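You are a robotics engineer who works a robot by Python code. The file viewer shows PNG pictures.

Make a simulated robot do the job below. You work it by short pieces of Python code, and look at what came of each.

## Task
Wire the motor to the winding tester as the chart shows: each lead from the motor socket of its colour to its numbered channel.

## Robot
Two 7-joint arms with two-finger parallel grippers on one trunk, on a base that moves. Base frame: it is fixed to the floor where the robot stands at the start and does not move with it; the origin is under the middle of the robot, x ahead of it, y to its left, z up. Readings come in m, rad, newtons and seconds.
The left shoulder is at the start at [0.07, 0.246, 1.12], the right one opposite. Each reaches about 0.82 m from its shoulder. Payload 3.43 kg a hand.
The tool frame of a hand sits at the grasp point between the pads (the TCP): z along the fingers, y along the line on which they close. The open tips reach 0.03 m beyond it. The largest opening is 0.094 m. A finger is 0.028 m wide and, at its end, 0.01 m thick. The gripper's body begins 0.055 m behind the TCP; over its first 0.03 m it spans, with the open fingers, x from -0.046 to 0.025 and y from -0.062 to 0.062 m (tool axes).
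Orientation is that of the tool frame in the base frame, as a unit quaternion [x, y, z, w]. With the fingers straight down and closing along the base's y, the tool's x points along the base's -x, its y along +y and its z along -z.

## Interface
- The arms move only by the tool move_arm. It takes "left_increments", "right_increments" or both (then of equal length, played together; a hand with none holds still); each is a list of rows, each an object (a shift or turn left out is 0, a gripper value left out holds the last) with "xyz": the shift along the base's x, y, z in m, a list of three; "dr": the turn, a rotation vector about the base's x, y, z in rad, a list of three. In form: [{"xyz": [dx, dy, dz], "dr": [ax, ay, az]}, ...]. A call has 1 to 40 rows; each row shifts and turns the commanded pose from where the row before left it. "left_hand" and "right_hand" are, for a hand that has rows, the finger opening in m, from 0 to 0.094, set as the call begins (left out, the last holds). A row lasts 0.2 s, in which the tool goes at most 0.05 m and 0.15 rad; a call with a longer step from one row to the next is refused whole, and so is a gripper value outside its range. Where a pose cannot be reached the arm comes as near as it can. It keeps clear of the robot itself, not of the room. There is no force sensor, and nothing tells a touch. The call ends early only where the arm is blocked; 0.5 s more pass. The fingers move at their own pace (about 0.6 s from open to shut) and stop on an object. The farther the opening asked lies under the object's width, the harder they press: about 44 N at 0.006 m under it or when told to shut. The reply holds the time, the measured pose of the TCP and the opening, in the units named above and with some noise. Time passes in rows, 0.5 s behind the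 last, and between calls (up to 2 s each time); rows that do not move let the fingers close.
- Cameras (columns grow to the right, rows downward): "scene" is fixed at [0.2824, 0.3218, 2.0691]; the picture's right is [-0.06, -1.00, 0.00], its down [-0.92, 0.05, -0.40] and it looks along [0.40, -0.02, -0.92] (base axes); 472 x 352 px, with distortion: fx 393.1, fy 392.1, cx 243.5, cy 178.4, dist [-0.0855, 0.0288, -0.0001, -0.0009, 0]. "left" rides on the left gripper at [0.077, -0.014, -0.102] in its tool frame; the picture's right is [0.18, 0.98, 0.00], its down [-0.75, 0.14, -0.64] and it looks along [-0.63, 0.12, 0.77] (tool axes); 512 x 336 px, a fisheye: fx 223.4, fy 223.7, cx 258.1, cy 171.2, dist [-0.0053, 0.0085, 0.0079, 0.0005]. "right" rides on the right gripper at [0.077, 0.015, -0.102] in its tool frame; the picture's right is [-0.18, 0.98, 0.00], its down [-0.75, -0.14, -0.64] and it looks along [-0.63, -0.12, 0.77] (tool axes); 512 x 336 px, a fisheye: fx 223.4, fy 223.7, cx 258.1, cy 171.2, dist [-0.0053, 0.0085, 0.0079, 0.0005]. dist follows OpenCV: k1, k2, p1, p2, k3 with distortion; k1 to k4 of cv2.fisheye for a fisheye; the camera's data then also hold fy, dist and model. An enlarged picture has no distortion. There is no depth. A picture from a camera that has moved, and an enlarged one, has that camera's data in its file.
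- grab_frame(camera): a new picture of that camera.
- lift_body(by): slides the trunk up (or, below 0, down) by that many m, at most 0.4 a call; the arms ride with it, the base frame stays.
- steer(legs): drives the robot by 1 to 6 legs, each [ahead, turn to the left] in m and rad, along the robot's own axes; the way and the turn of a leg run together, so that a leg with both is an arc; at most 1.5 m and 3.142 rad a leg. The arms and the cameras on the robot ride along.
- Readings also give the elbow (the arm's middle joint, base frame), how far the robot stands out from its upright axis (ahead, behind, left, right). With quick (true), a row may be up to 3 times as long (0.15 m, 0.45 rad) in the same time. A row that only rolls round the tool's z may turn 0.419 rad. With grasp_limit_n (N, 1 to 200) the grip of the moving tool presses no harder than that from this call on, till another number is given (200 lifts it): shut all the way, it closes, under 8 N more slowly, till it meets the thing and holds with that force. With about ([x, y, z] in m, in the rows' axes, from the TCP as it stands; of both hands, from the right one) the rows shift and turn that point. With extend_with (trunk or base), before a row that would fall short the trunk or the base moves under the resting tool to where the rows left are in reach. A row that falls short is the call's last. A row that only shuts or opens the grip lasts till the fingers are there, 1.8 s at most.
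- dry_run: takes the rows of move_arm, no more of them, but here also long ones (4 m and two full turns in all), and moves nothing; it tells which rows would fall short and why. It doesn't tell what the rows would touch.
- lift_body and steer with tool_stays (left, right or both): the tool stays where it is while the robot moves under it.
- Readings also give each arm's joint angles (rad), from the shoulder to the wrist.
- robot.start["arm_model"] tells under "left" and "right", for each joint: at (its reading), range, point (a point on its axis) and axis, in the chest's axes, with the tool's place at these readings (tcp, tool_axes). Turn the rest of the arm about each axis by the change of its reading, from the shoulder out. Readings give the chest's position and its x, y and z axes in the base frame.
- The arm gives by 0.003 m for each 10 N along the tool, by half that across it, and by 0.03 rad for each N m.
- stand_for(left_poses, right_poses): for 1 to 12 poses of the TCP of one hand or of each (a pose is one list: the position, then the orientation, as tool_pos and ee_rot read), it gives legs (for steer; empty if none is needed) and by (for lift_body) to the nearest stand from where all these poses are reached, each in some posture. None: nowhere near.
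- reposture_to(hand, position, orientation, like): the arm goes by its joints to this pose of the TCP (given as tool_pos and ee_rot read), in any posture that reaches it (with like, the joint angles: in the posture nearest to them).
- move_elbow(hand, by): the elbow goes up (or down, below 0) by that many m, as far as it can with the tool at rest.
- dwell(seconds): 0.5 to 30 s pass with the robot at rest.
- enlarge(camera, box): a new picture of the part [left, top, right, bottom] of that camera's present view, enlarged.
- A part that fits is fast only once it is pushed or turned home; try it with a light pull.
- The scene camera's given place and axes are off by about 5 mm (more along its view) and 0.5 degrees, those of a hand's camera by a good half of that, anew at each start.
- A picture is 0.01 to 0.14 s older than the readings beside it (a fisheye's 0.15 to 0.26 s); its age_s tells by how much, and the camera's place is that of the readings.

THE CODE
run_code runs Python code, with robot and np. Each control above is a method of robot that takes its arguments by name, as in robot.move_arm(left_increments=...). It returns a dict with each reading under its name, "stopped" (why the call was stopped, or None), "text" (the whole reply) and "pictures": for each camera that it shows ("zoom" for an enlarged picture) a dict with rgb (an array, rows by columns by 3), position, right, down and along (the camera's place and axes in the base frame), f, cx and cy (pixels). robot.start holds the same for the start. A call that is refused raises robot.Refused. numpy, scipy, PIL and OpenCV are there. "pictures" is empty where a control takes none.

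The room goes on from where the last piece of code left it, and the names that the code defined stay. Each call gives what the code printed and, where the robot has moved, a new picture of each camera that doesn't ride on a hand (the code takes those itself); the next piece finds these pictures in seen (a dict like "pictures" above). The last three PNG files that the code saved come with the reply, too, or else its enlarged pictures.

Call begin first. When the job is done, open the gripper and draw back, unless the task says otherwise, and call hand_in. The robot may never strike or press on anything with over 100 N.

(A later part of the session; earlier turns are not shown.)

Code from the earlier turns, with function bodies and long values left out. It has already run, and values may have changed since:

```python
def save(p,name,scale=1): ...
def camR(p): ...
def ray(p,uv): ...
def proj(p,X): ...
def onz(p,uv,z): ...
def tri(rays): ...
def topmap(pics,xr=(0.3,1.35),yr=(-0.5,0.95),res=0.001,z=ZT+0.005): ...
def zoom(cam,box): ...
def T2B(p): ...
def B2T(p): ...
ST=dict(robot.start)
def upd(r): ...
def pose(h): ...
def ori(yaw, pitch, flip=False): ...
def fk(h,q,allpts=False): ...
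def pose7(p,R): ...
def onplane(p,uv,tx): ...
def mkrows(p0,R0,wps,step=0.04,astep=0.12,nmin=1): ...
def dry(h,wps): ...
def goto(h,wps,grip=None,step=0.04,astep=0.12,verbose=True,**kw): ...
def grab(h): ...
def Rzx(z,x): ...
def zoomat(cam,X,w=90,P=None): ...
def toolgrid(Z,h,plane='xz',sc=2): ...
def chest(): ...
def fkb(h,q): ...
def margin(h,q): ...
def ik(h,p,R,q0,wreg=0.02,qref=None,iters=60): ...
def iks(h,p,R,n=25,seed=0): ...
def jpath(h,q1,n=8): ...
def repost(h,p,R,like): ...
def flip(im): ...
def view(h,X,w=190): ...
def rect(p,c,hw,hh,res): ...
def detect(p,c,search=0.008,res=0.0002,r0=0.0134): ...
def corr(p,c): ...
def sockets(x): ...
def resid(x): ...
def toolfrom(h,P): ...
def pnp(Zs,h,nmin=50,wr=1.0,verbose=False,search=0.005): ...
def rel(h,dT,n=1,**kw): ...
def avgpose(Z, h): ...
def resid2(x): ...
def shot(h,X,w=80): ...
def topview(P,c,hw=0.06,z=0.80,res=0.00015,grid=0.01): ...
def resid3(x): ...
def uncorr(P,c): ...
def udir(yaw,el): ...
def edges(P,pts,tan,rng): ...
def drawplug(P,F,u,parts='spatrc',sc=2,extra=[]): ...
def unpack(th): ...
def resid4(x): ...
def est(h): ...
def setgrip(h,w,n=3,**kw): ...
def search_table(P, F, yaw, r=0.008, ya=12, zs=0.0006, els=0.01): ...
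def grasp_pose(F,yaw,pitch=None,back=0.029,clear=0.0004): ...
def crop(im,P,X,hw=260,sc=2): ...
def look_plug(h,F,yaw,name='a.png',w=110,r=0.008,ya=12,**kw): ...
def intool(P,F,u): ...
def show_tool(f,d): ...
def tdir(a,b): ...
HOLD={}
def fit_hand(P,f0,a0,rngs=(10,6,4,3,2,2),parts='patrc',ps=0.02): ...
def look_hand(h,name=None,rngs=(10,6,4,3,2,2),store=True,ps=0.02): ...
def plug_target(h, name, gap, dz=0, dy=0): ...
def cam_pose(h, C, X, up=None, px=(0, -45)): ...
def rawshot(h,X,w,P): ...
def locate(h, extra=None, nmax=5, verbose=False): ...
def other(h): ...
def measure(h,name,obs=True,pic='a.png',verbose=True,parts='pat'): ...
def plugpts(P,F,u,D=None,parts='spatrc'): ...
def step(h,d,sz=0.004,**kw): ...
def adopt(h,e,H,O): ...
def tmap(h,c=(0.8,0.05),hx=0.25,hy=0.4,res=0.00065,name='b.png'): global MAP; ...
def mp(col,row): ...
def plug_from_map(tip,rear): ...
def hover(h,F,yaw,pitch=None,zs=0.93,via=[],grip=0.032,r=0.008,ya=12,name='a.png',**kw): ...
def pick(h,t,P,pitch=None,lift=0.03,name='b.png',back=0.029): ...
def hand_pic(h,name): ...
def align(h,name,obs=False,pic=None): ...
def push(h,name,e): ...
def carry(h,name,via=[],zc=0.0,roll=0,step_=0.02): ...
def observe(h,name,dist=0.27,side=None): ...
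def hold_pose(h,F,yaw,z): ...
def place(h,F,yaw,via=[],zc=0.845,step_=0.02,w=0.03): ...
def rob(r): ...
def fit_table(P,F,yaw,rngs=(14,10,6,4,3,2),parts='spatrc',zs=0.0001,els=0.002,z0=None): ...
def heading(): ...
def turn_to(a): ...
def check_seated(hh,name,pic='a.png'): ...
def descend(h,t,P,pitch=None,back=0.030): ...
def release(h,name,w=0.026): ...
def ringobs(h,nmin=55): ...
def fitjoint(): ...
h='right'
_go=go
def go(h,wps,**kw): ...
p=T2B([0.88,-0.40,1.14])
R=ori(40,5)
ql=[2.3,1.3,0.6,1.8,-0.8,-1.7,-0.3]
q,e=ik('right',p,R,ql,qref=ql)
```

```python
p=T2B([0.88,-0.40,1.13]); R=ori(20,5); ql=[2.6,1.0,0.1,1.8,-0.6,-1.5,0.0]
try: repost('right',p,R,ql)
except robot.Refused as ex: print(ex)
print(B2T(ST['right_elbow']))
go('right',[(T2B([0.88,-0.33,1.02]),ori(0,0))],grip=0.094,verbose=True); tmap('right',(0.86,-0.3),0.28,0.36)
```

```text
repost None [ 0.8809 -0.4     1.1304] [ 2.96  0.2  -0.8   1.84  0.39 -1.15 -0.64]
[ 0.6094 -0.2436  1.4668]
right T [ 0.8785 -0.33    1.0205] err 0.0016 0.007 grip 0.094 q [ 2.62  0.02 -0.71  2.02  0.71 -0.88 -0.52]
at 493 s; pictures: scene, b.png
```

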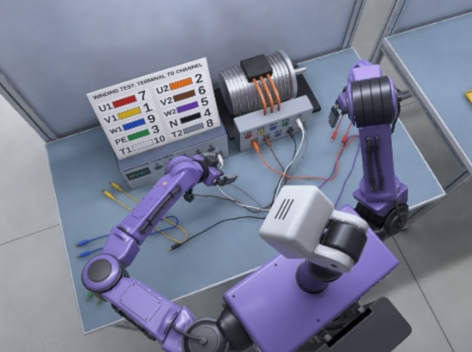

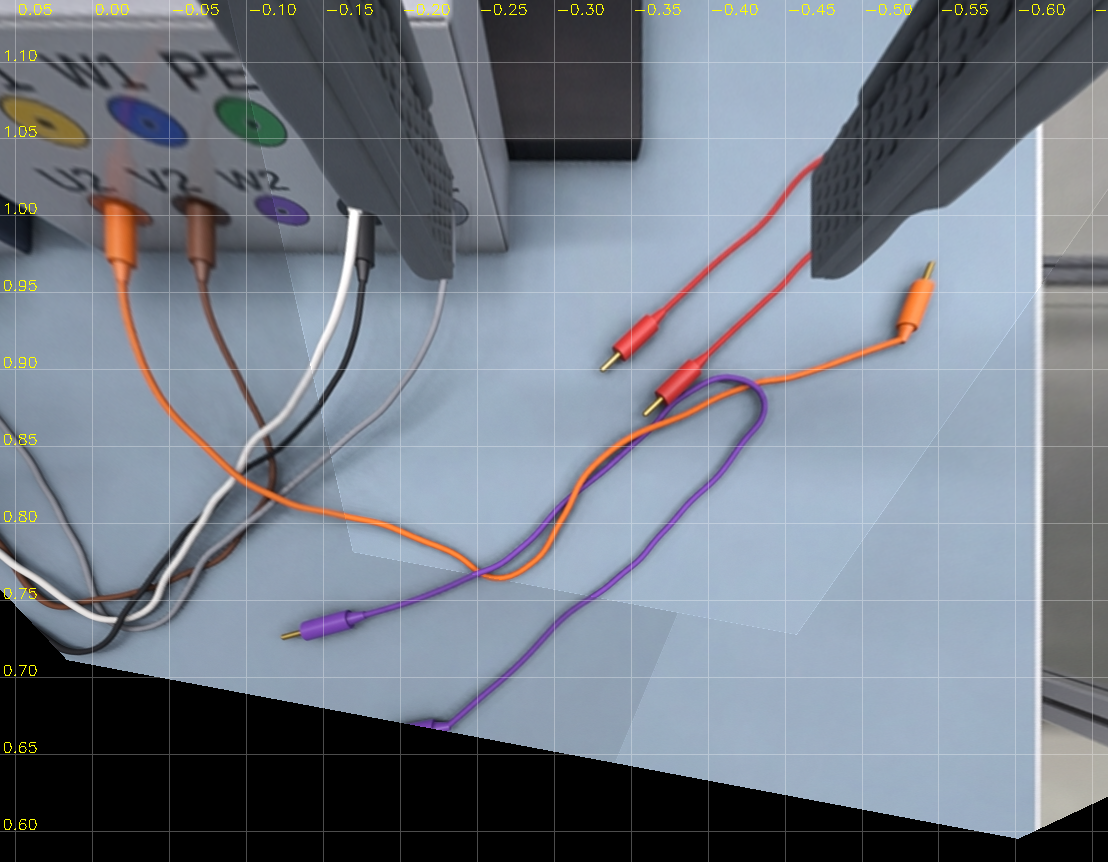

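```python
go('left',[(T2B([0.82,0.25,1.02]),ori(-50,20)),(T2B([0.80,0.42,1.02]),ori(-50,20))])
turn_to(26)
F,yaw=plug_from_map((601,371),(654,319)); print(F,yaw)
p,R=grasp_pose(F,yaw); pt,Rt=plug_target('right','7',-0.016)
W=[(T2B([0.9,-0.37,0.98]),ori(70,10)),(np.r_[p[:2],0.93],R),(p,R),hold_pose('right',F,yaw,0.93),hold_pose('right',(0.84,-0.2),100,0.96),hold_pose('right',(0.84,0.0),60,0.94),hold_pose('right',(0.88,0.2),10,0.89),(pt,Rt)]
print(dry('right',W)); q=np.array(ST['right_joint angles']); print(q)
for w in W: q,e=ik('right',*w,q,wreg=0.005); print(np.round(q,2),round(e,4))
```

```text
heading 26.2 None [0.3909 0.0322 0.    ] [ 1.77  0.88  1.35  1.71 -0.87 -1.41 -0.16] [ 2.71  0.13 -1.    2.11  0.67 -0.86 -0.62]
[ 0.9101 -0.3421] 134.45434240658435
right hand would fall short: row 6 (row 6: joint 4 at its end (1 is at the shoulder); short by 0.051 m and 0.175 rad; another posture of the arm reaches the last pose; with extend_with the robot looks for a place from which the rows are in reach)
[ 2.714  0.126 -0.995  2.108  0.667 -0.859 -0.625]
[ 2.82  0.49 -1.02  1.92  0.53 -0.84 -1.88] 0.0
[ 2.66  0.83 -0.73  1.53  0.24 -1.25 -2.47] 0.0
[ 2.39  1.04 -0.48  1.39  0.09 -1.1  -2.48] 0.0
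[ 2.7   0.76 -0.77  1.54  0.3  -1.3  -2.47] 0.0
[ 2.86  0.29 -0.85  2.24  0.72 -0.9  -2.33] 0.0
[ 2.85  0.2  -0.11  2.49  1.25 -0.11 -1.96] 0.0316
[ 2.21  0.03  0.65  1.87  1.44  0.85 -1.46] 0.0
[ 1.93  0.02  0.61  1.42  1.52  0.92 -1.66] 0.0
at 499 s; pictures: scene
```

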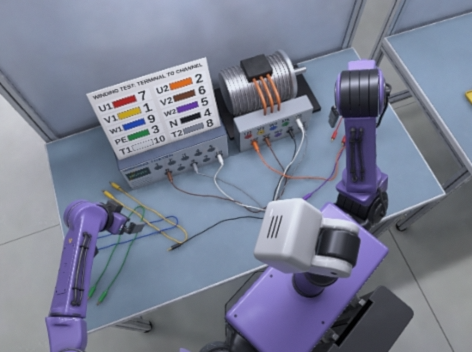

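```python
p1=T2B([0.92,-0.38,1.02]); R1=ori(60,10); ql=[2.1,1.6,0.7,1.7,-0.7,-1.8,-0.3]
q,e=ik('right',p1,R1,ql,qref=ql); print(q,e); jpath('right',q,6)
repost('right',p1,R1,q)
W=[(np.r_[p[:2],0.93],R),(p,R),hold_pose('right',F,yaw,0.93),hold_pose('right',(0.86,-0.25),100,0.97),hold_pose('right',(0.90,-0.10),65,0.97),hold_pose('right',(0.91,0.05),40,0.95),hold_pose('right',(0.91,0.2),10,0.89),(pt,Rt)]
print(dry('right',W)); q=np.array(ST['right_joint angles']); print(q)
for w in W: q,e=ik('right',*w,q,wreg=0.005); print(np.round(q,2),round(e,4))
```

```text
[ 2.0601  2.1157  1.3531  1.8503 -0.8902 -2.1294 -0.0921] 1.9398386913175062e-16
tcp [ 0.879  -0.3313  1.0224] wrist [ 0.8782 -0.3314  1.2124] elbow [ 0.7064 -0.1557  1.4413] cam [ 0.7936 -0.3312  1.132 ]
tcp [ 0.8114 -0.1897  0.9244] wrist [ 0.9094 -0.241   1.0789] elbow [ 0.7652 -0.2345  1.3821] cam [ 0.8028 -0.2673  1.0395]
tcp [ 0.7795 -0.0994  0.9219] wrist [ 0.9184 -0.1525  1.0402] elbow [ 0.7822 -0.3085  1.3046] cam [ 0.8256 -0.2077  0.9959]
tcp [ 0.8219 -0.0807  0.948 ] wrist [ 0.9451 -0.1387  1.0804] elbow [ 0.7542 -0.3733  1.2265] cam [ 0.8784 -0.1951  1.003 ]
tcp [ 0.9053 -0.1667  0.9793] wrist [ 0.9634 -0.2365  1.1462] elbow [ 0.6836 -0.4216  1.1627] cam [ 0.9244 -0.286   1.048 ]
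tcp [ 0.92 -0.38  1.02] wrist [ 0.9035 -0.4086  1.2071] elbow [ 0.5797 -0.4423  1.1249] cam [ 0.8686 -0.469   1.1136]
repost None [ 0.9215 -0.381   1.0209] [ 2.    2.11  1.39  1.85 -0.88 -2.1  -0.11]
every row is in reach
[ 2.005  2.108  1.389  1.847 -0.88  -2.1   -0.113]
[ 2.2   1.9   0.92  1.53 -0.72 -2.14 -1.43] 0.0
[ 2.28  1.81  0.53  1.4  -0.85 -1.73 -1.75] 0.0
[ 2.07  1.87  1.08  1.54 -0.64 -2.19 -1.39] 0.0
[ 1.93  2.17  1.32  2.09 -0.71 -1.99 -0.66] 0.0
[ 1.9   1.88  1.24  2.34 -1.14 -1.51  0.23] 0.0
[ 1.85  1.22  1.17  2.29 -1.49 -1.37  1.28] 0.0
[ 1.72  0.44  1.15  1.8  -1.48 -1.46  2.15] 0.0
[ 1.59  0.31  1.14  1.42 -1.48 -1.39  2.1 ] 0.0
at 503 s; pictures: scene
```

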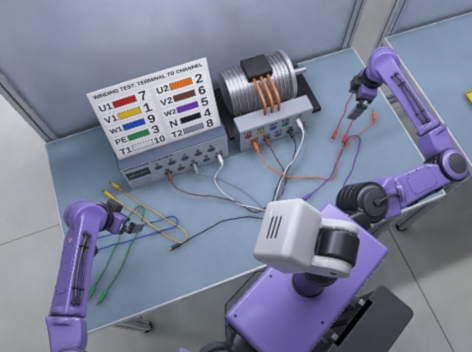

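```python
h='right'; t,q,P=hover(h,F,yaw,zs=0.93); assert q>0.7
pick(h,t,P,lift=0.05)
```

```text
plug [ 0.91   -0.3415  0.8065] yaw 133.6 el 0.1 inl 1.00
plug [ 0.9114 -0.3422  0.8065] yaw 133.7 el 0.1 inl 0.97
last step [ 0.6753 -0.2317 -3.1747]
plug [ 0.9119 -0.3421  0.8065] yaw 133.7 el 0.1 inl 0.98
before closing F_tool(mm) [-16.3   0.1  34.9] pitch 21.1 yaw -0.1 tip clearance 0.1
grip 0.011 0.0109
at 512 s; pictures: scene, a.png, b.png
```

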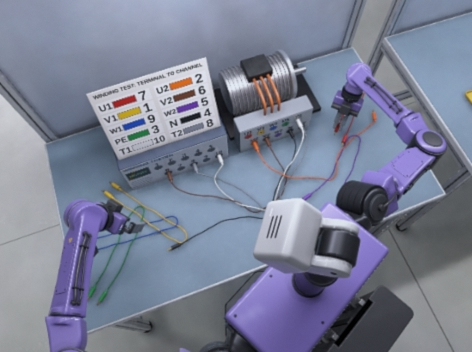

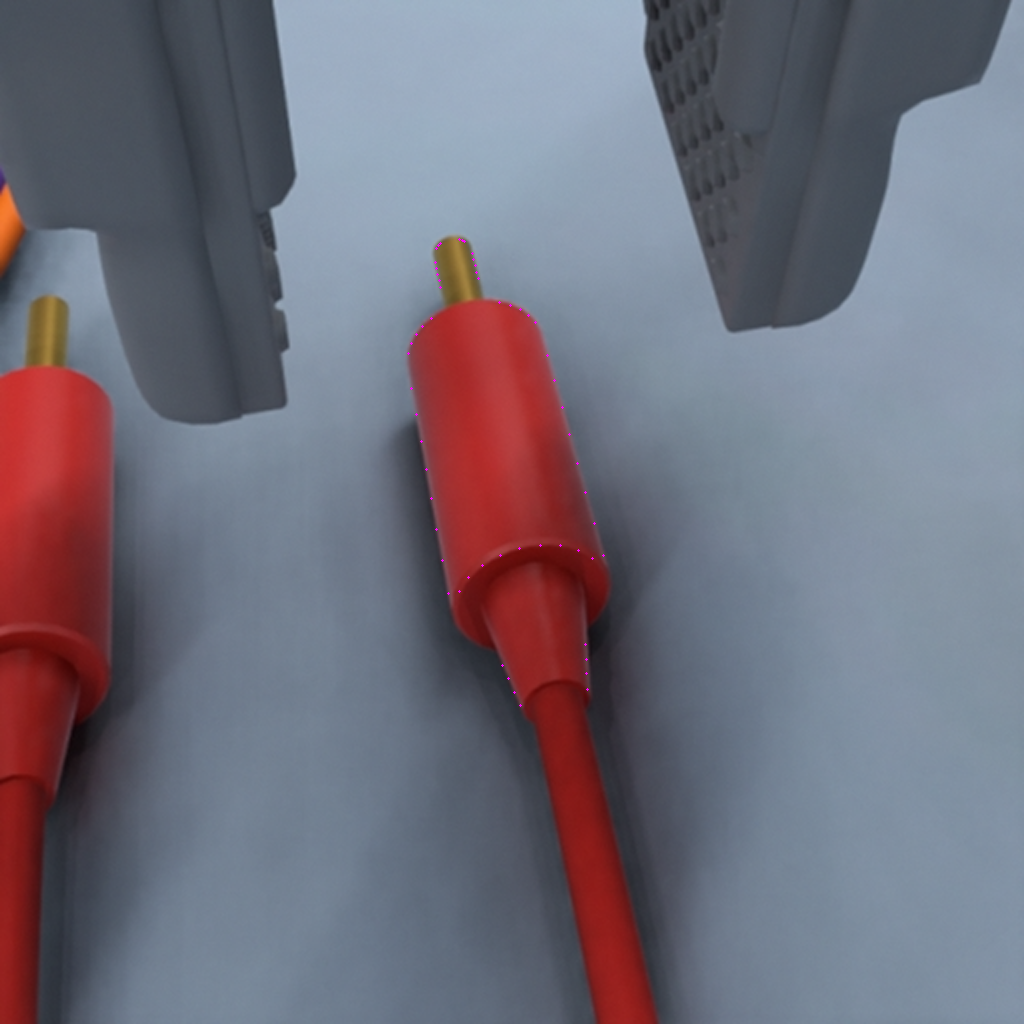

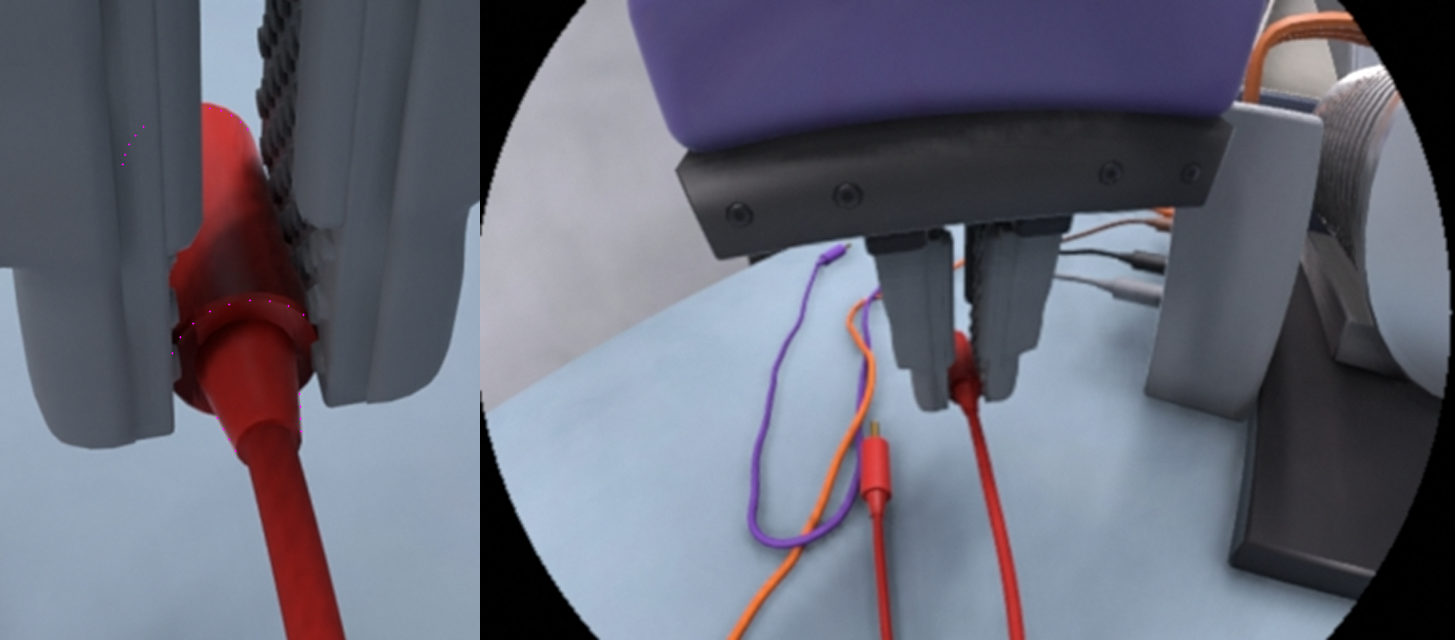

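```python
W=[hold_pose(h,(0.87,-0.36),125,0.98),hold_pose(h,(0.87,-0.36),110,1.14),hold_pose(h,(0.87,-0.2),80,1.14),hold_pose(h,(0.89,-0.02),50,1.08),hold_pose(h,(0.89,0.2),20,0.96)]
d=dry(h,W+[(pt,Rt)]); print(d)
if 'every' in d:
    go(h,W[:3],step=0.025,verbose=True); save(flip(shot('left',T2B([0.88,-0.3,0.88]),130)),'a.png',1.5)
    go(h,W[3:],step=0.02,verbose=True); save(flip(shot('left',T2B([0.88,-0.1,0.86]),170)),'b.png',1.5)
```

```text
every row is in reach
right T [ 0.8642 -0.2268  1.1661] err 0.0014 0.008 grip 0.0109 q [ 1.55  2.03  2.06  2.13 -0.33 -2.09  0.  ]
right T [0.8654 0.1895 0.9854] err 0.0022 0.003 grip 0.0109 q [ 1.36  0.58  1.71  1.94 -1.46 -1.96  2.07]
at 526 s; pictures: scene, a.png, b.png
```

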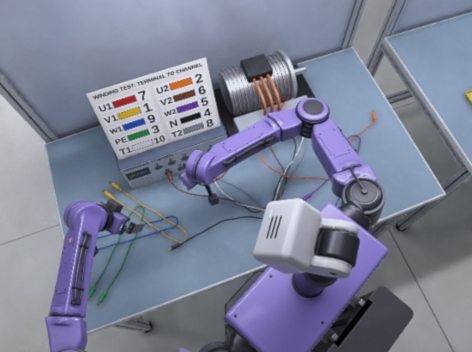

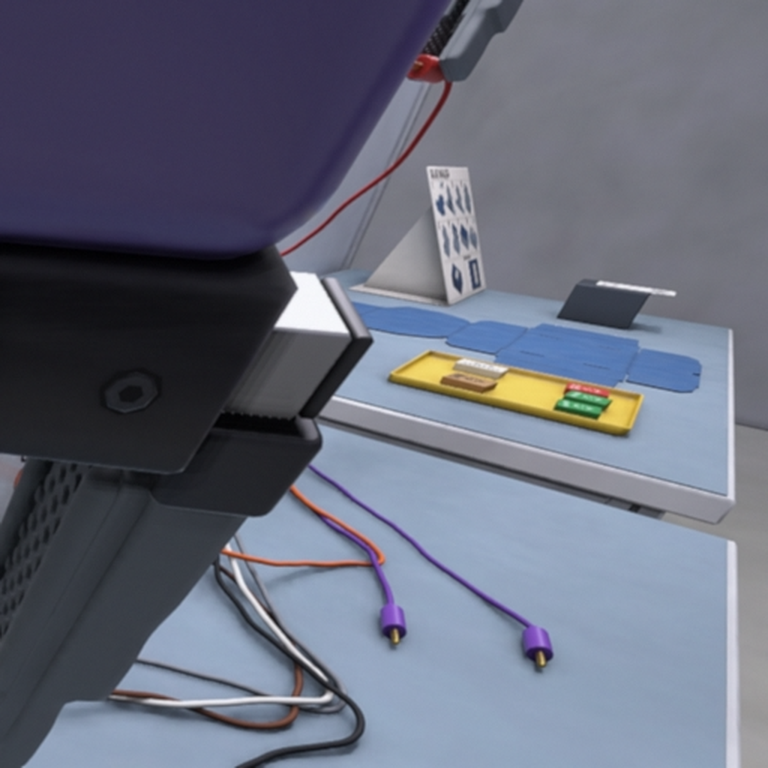

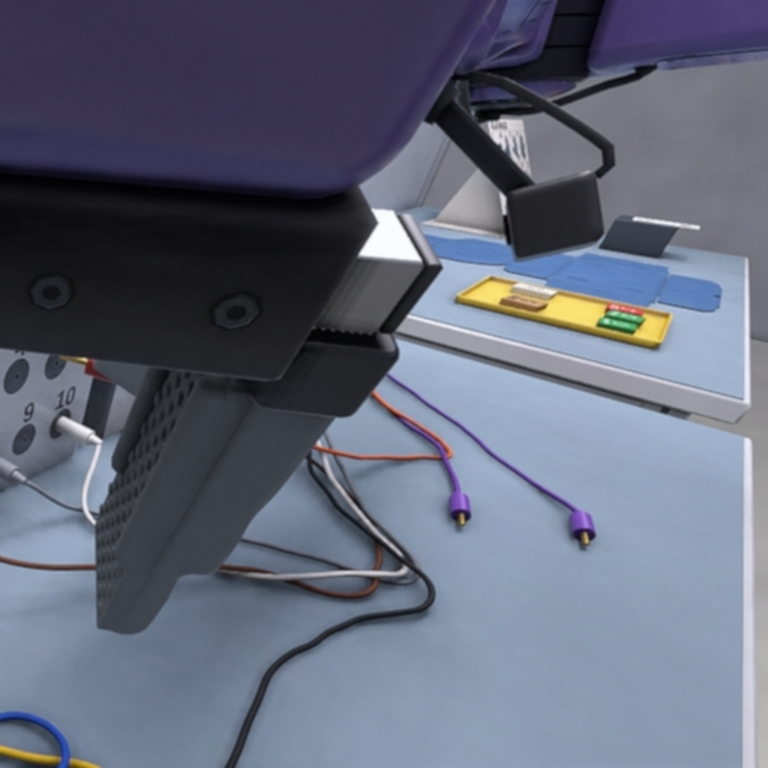

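```python
po,R=cam_pose('left',T2B([0.70,0.42,1.10]),T2B([0.92,-0.15,0.86]),px=(0,-50)); go('left',[(po,R)])
save(flip(shot('left',T2B([0.92,-0.15,0.86]),110)),'a.png',2); save(flip(grab('right')),'b.png',2)
```

```text
at 532 s; pictures: scene, a.png, b.png
```

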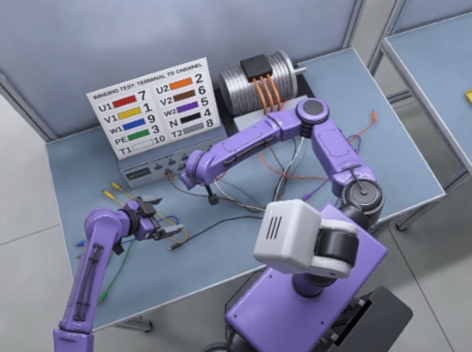

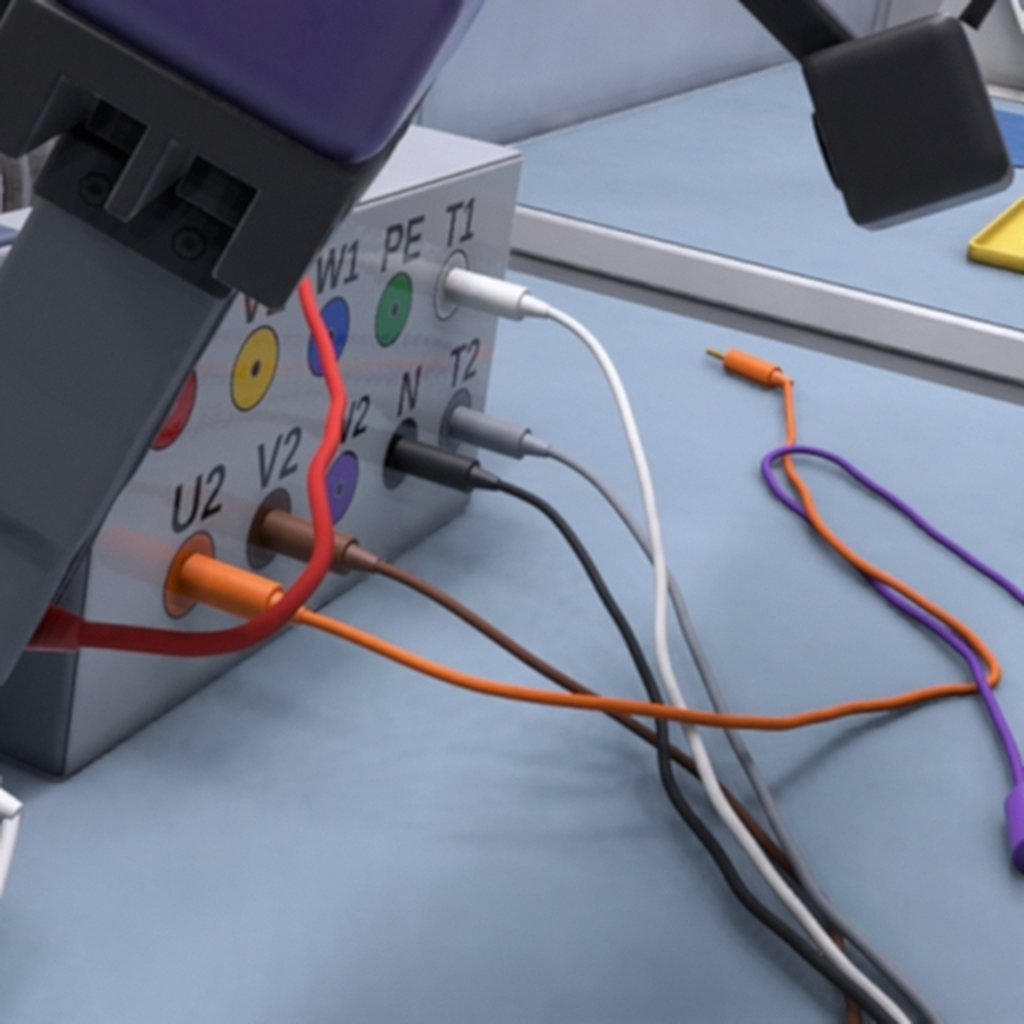

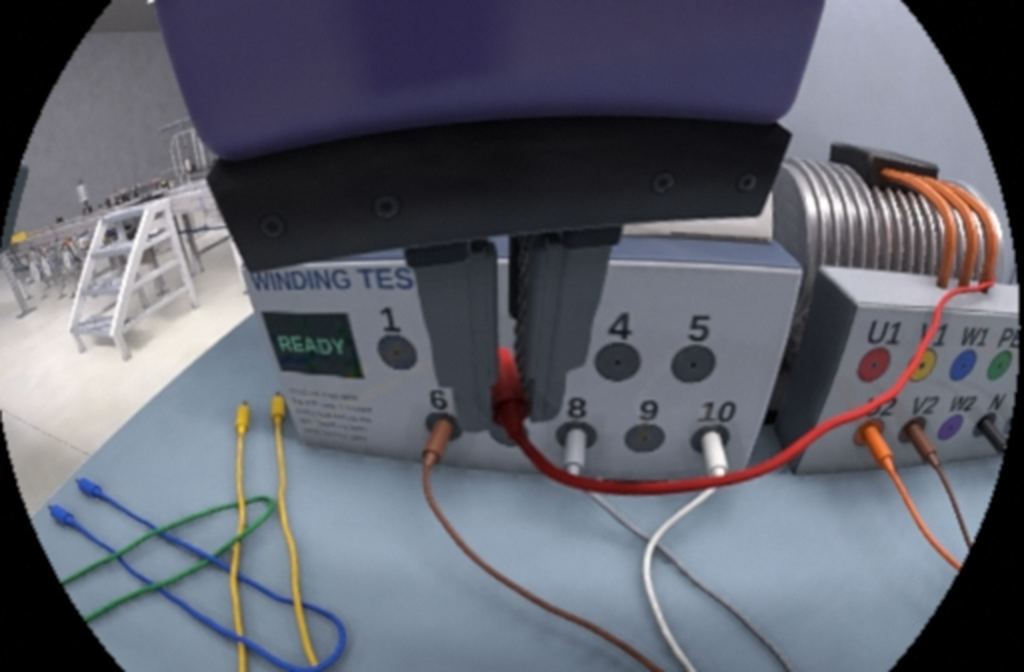

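```python
save(zoom('scene',[250,50,400,162]),'a.png',2)
save(flip(shot('right',T2B([1.0,-0.2,0.95]),90)),'b.png',2)
print(B2T(ST['right_elbow']))
```

```text
[ 0.8466 -0.1662  1.1378]
at 535 s; pictures: a.png, b.png
```

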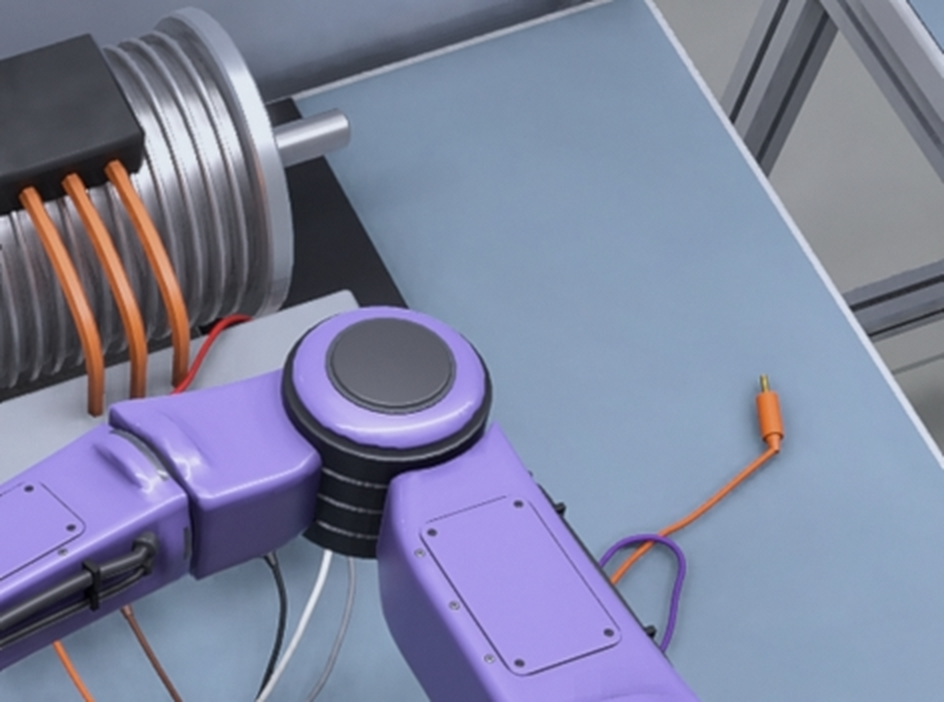

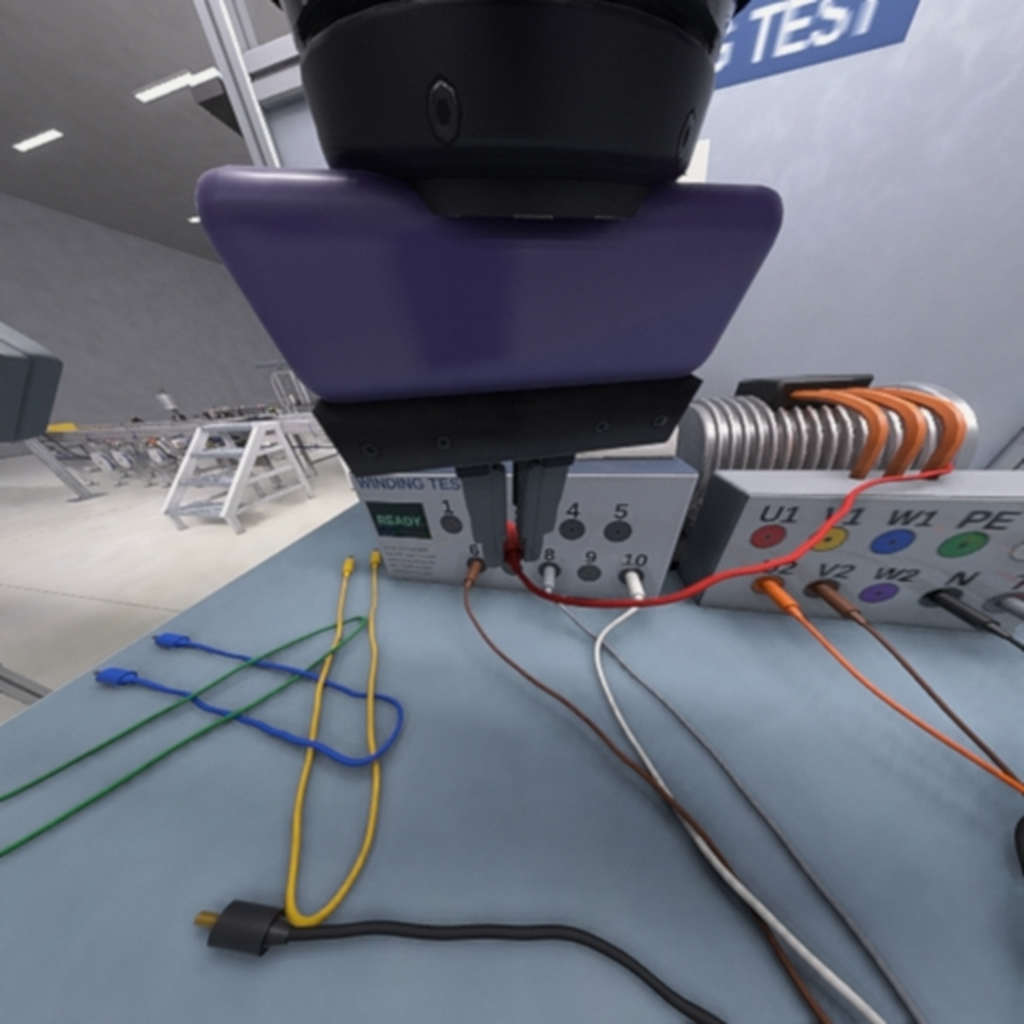

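```python
def hp(h,F,yaw,z,pitch=None):
    R=ori(yaw,np.degrees(HOLD[h][3]) if pitch is None else pitch); return T2B([F[0],F[1],z])-R@HOLD[h][:3],R
W=[hp(h,(0.90,0.12),20,1.10,30),hp(h,(0.93,-0.05),15,1.25,45),hp(h,(0.98,-0.25),5,1.33,55),hp(h,(0.98,-0.40),0,1.33,55)]
d=dry(h,W); print(d); q=np.array(ST['right_joint angles'])
for w in W: q,e=ik('right',*w,q,wreg=0.005); print(np.round(q,2),round(e,4),B2T(fkb(h,q)[2][3]))
if 'every' in d:
    go(h,W[:3],step=0.02,verbose=True); print(B2T(ST['right_elbow']))
    save(flip(grab('right')),'a.png',2); save(flip(shot('left',T2B([1.0,-0.25,1.0]),150)),'b.png',1.5)
```

```text
every row is in reach
[ 1.68  0.87  1.78  2.2  -1.14 -2.09  2.1 ] 0.0 [ 0.8355 -0.2469  1.2147]
[ 2.    1.41  1.94  2.34 -0.92 -2.16  1.8 ] 0.0 [ 0.741  -0.3816  1.2254]
[ 2.15  1.76  1.98  2.11 -1.04 -2.1   1.28] 0.0 [ 0.6618 -0.4298  1.18  ]
[ 2.22  1.91  2.    1.86 -1.09 -2.11  0.93] 0.0 [ 0.6281 -0.4382  1.152 ]
right T [ 0.9409 -0.2548  1.3379] err 0.0023 0.005 grip 0.0109 q [ 2.01  1.78  2.1   2.12 -1.05 -2.05  1.25]
[ 0.6523 -0.4337  1.1898]
at 543 s; pictures: scene, a.png, b.png
```

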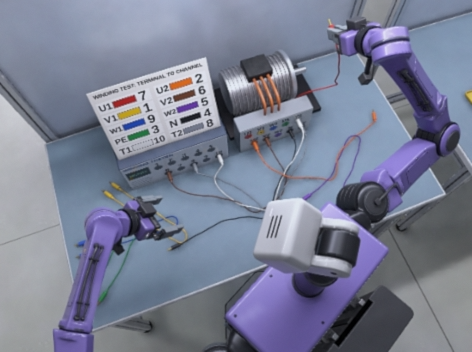

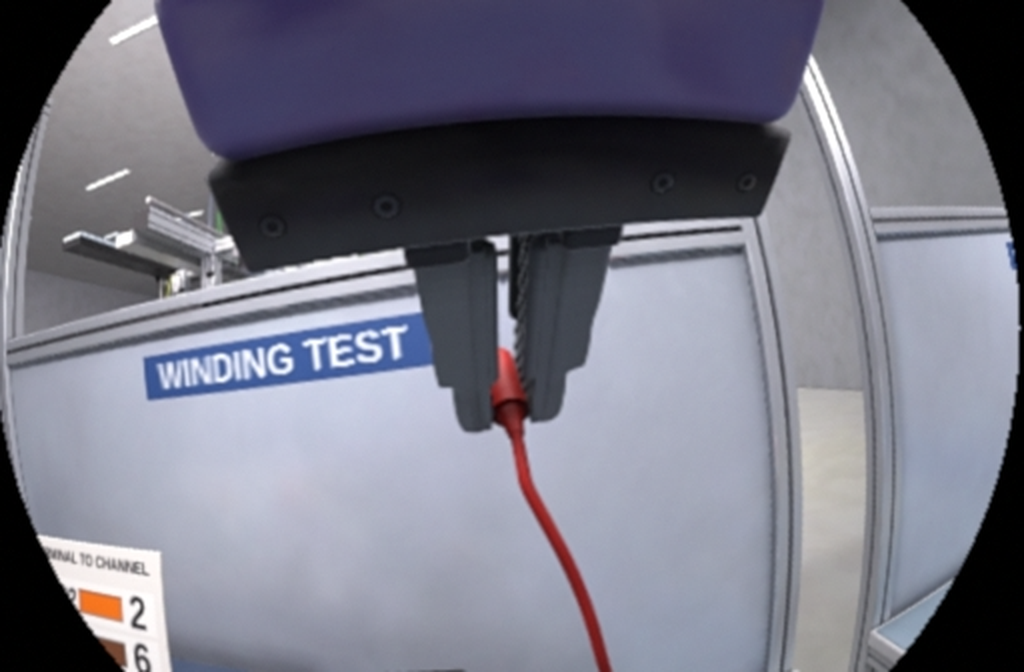

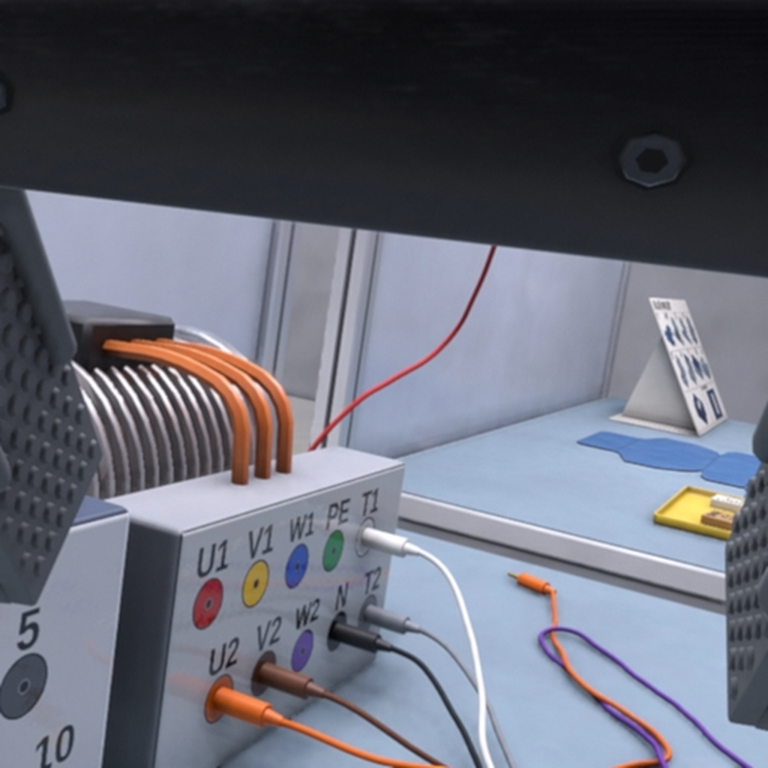

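```python
save(zoom('scene',[270,60,350,120]),'a.png',2)
W=[hp(h,(1.06,-0.33),60,1.22,10)]; print(dry(h,W))
```

```text
every row is in reach
at 543 s; pictures: scene, a.png
```

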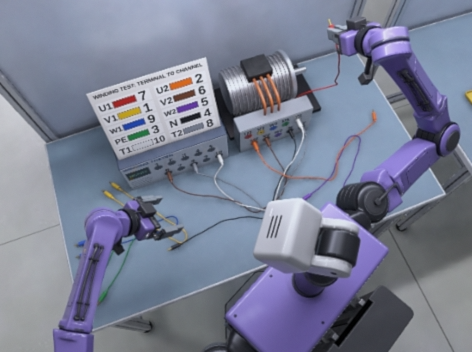

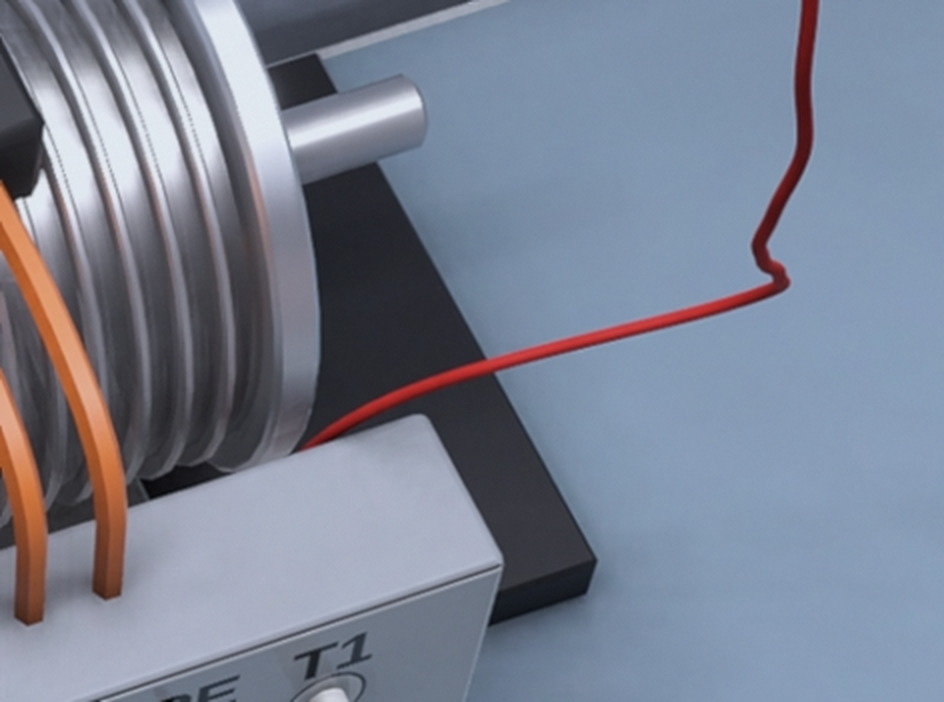

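```python
W=[hp(h,(1.02,-0.40),30,1.25,35),hp(h,(1.05,-0.48),80,1.10,15)]; print(dry(h,W)); go(h,W,step=0.02,verbose=True)
save(flip(grab('right')),'a.png',2); save(flip(shot('right',T2B([1.05,-0.25,0.85]),110)),'b.png',2)
```

```text
right hand would fall short: row 2 (row 2: the arm is stretched; short by 0.005 m and 0.017 rad; the last pose is in reach with the trunk moved by 0.05 m; with extend_with the robot looks for a place from which the rows are in reach)
Traceback (most recent call last):
  File "code80", line 2, in <module>
    W=[hp(h,(1.02,-0.40),30,1.25,35),hp(h,(1.05,-0.48),80,1.10,15)]; print(dry(h,W)); go(h,W,step=0.02,verbose=True)
                                                                                      ~~^^^^^^^^^^^^^^^^^^^^^^^^^^^^
  File "code69", line 5, in go
    if 'every row' not in d: raise RuntimeError(d)
                             ^^^^^^^^^^^^^^^^^^^^^
RuntimeError: right hand would fall short: row 2 (row 2: the arm is stretched; short by 0.005 m and 0.017 rad; the last pose is in reach with the trunk moved by 0.05 m; with extend_with the robot looks for a place from which the rows are in reach)
at 543 s; pictures: scene
```

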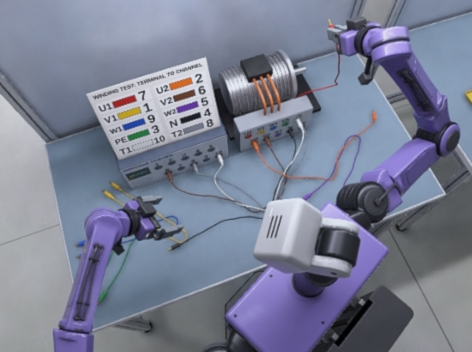

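```python
W=[hp(h,(1.02,-0.38),30,1.25,35),hp(h,(1.05,-0.42),75,1.10,12)]; go(h,W,step=0.02,verbose=True)
save(flip(grab('right')),'a.png',2); save(flip(shot('right',T2B([1.05,-0.25,0.85]),110)),'b.png',2)
```

```text
right T [ 1.0438 -0.4424  1.1298] err 0.0010 0.005 grip 0.0109 q [ 1.87  1.51  1.71  0.93 -0.67 -2.43 -0.47]
at 549 s; pictures: scene, a.png, b.png
```

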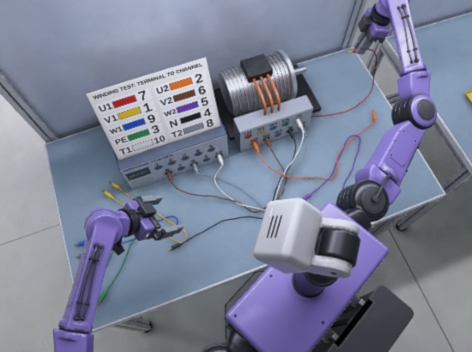

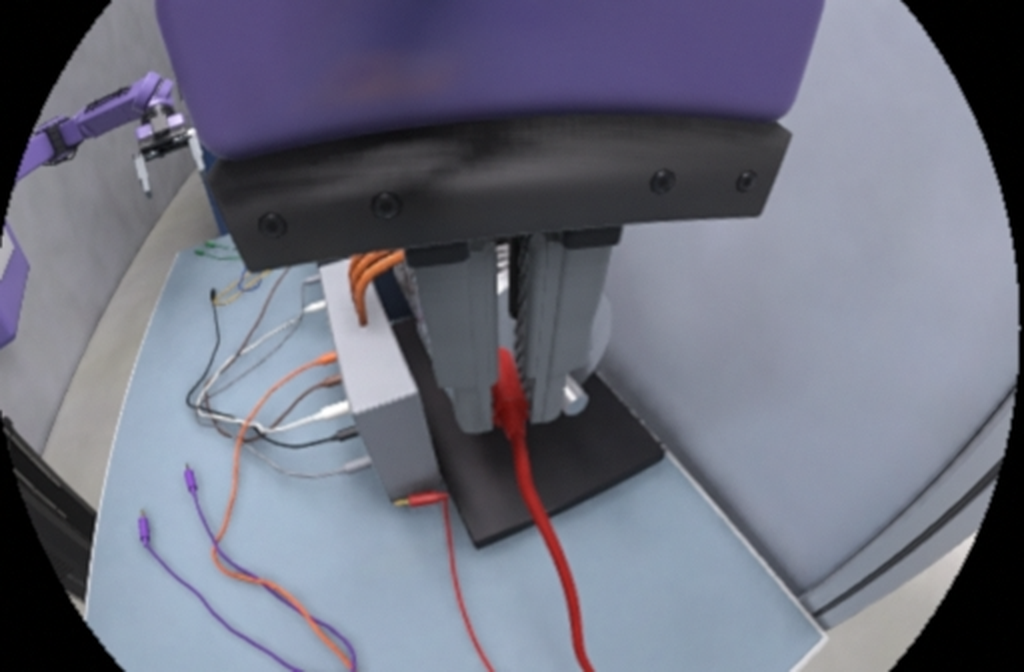

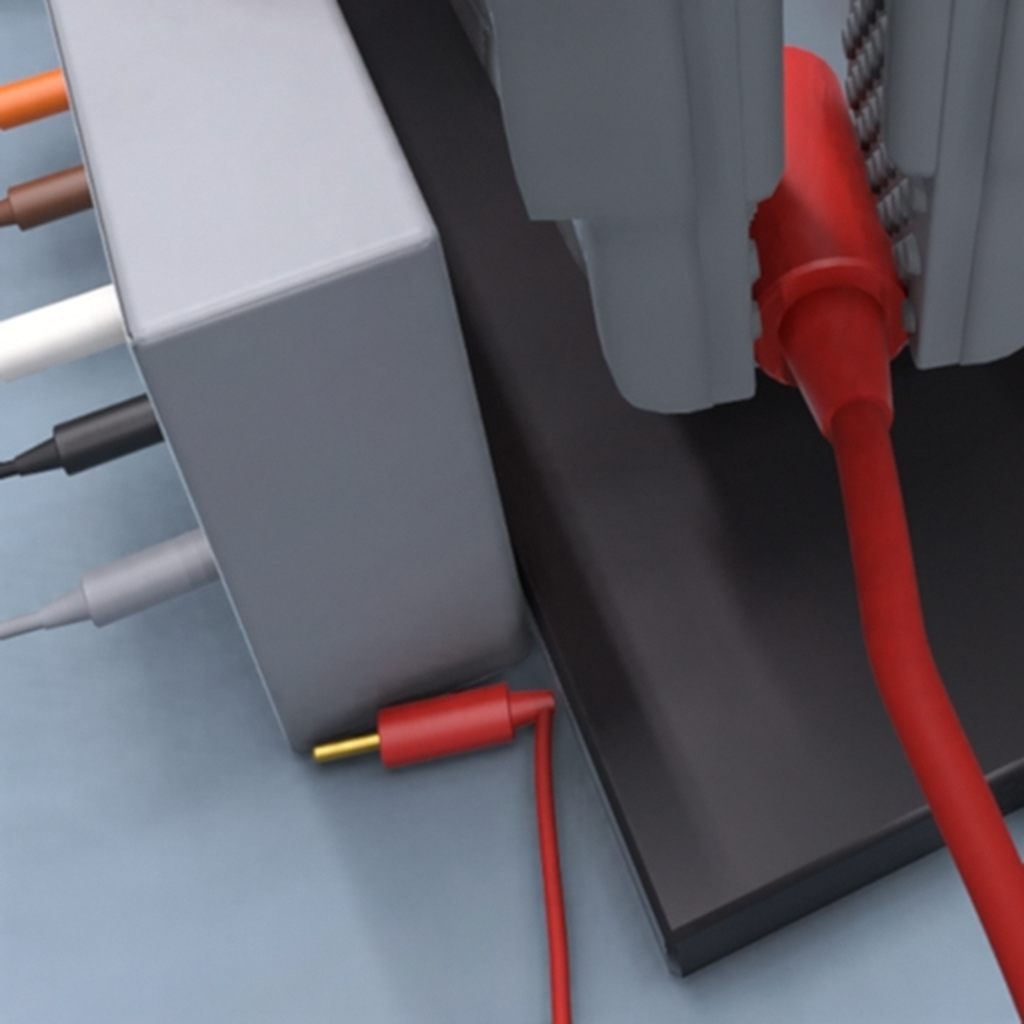

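```python
po,R=cam_pose('left',T2B([0.66,0.10,1.12]),T2B([0.95,-0.38,0.85]),px=(0,-50)); d=dry('left',[(po,R)]); print(d)
if 'every' in d: go('left',[(po,R)])
W=[hp(h,(1.0,-0.42),30,1.22,35),hp(h,(0.93,-0.42),10,1.34,55),hp(h,(0.92,-0.42),10,1.38,60)]; go(h,W,step=0.015,verbose=True)
save(flip(shot('left',T2B([0.97,-0.36,0.86]),110)),'a.png',1.5); save(zoom('scene',[280,60,400,150]),'b.png',1.5)
```

```text
every row is in reach
right T [ 0.8821 -0.4275  1.3847] err 0.0015 0.006 grip 0.0109 q [ 2.02  1.98  2.35  1.76 -0.8  -2.15  0.74]
at 561 s; pictures: scene, a.png, b.png
```

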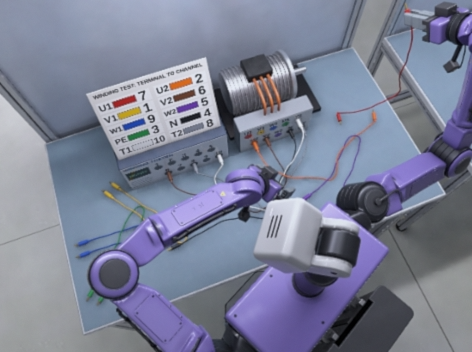

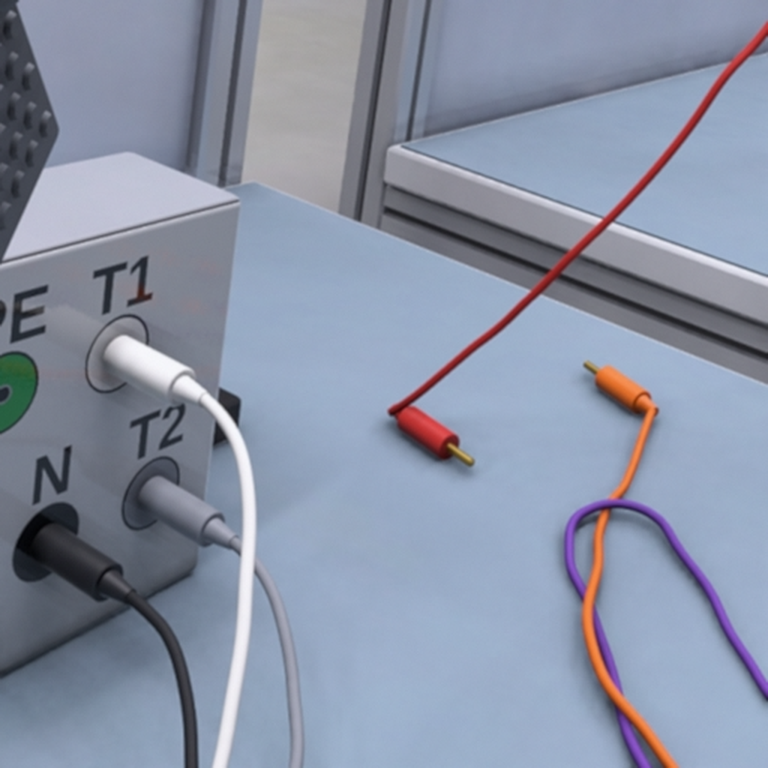

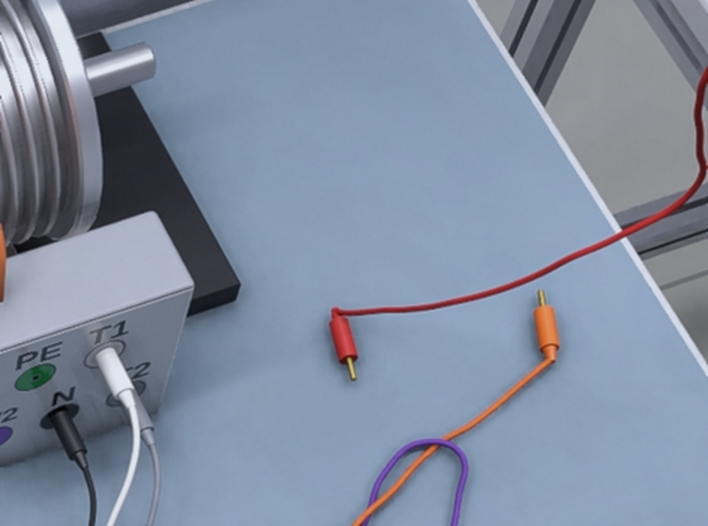

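```python
for W in ([hp(h,(0.80,-0.44),0,1.40,50)],[hp(h,(0.80,-0.46),-20,1.40,40)],[hp(h,(0.80,-0.46),-40,1.40,50)]):
    d=dry(h,W); print(d)
    if 'every' in d: go(h,W,step=0.01,verbose=True); break
save(flip(shot('left',T2B([0.95,-0.36,0.86]),110)),'a.png',1.5); save(zoom('scene',[280,60,420,165]),'b.png',1.5)
```

```text
right hand would fall short: row 1 (row 1: joint 3, 6 at its end (1 is at the shoulder); short by 0.052 m and 0.105 rad; another posture of the arm reaches the last pose; with extend_with the robot looks for a place from which the rows are in reach)
right hand would fall short: row 1 (row 1: joint 3, 6 at its end (1 is at the shoulder); short by 0.071 m and 0.367 rad; another posture of the arm reaches the last pose; with extend_with the robot looks for a place from which the rows are in reach)
right hand would fall short: row 1 (row 1: joint 3, 6 at its end (1 is at the shoulder); short by 0.052 m and 0.401 rad; another posture of the arm reaches the last pose; with extend_with the robot looks for a place from which the rows are in reach)
at 561 s; pictures: scene, a.png, b.png
```

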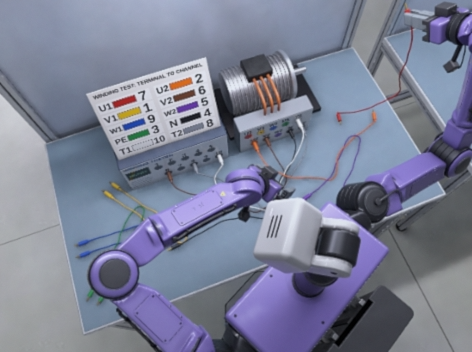

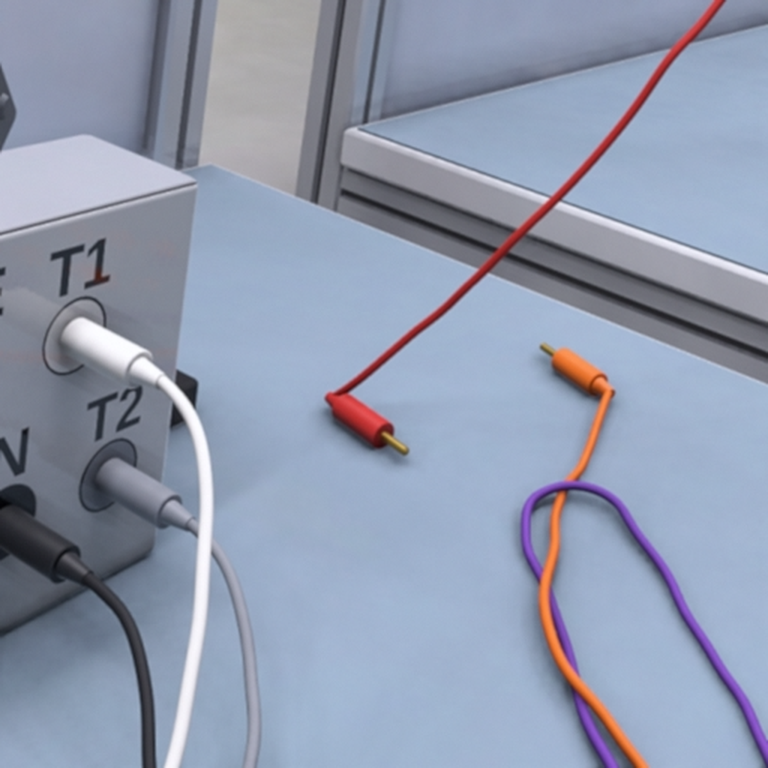

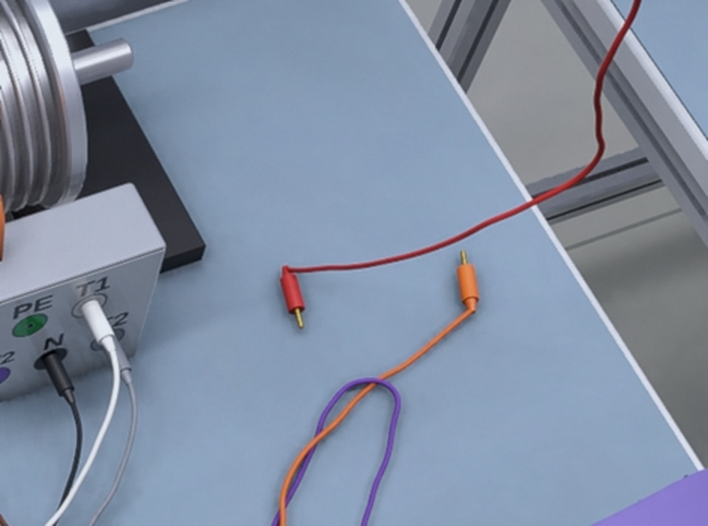

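```python
q0=np.array(ST['right_joint angles']); res=[]
for yaw in (-70,-50,-30,-10,10):
    for pit in (50,70,90):
        w=hp(h,(0.76,-0.52),yaw,1.40,pit); q,e=ik(h,*w,q0,wreg=0.01)
        if e<1e-3: res.append((round(margin(h,q).min(),2),yaw,pit,np.round(q,2)))
for r_ in sorted(res,key=lambda r:-r[0])[:6]: print(r_,dry(h,[hp(h,(0.76,-0.52),r_[1],1.40,r_[2])]))
```

```text
(np.float64(0.22), -30, 90, array([ 2.6 ,  2.31,  2.25,  2.29, -1.45, -1.99,  0.75])) every row is in reach
(np.float64(0.21), -10, 90, array([ 2.58,  2.28,  2.36,  2.05, -1.07, -1.99,  0.54])) every row is in reach
(np.float64(0.14), 10, 90, array([ 2.45,  2.26,  2.43,  1.76, -0.69, -2.05,  0.38])) every row is in reach
(np.float64(0.08), -50, 90, array([ 2.49,  2.3 ,  2.13,  2.43, -1.82, -2.1 ,  1.04])) every row is in reach
(np.float64(0.07), -70, 90, array([ 2.18,  2.26,  2.09,  2.44, -2.  , -2.39,  1.51])) every row is in reach
at 561 s; pictures: scene
```

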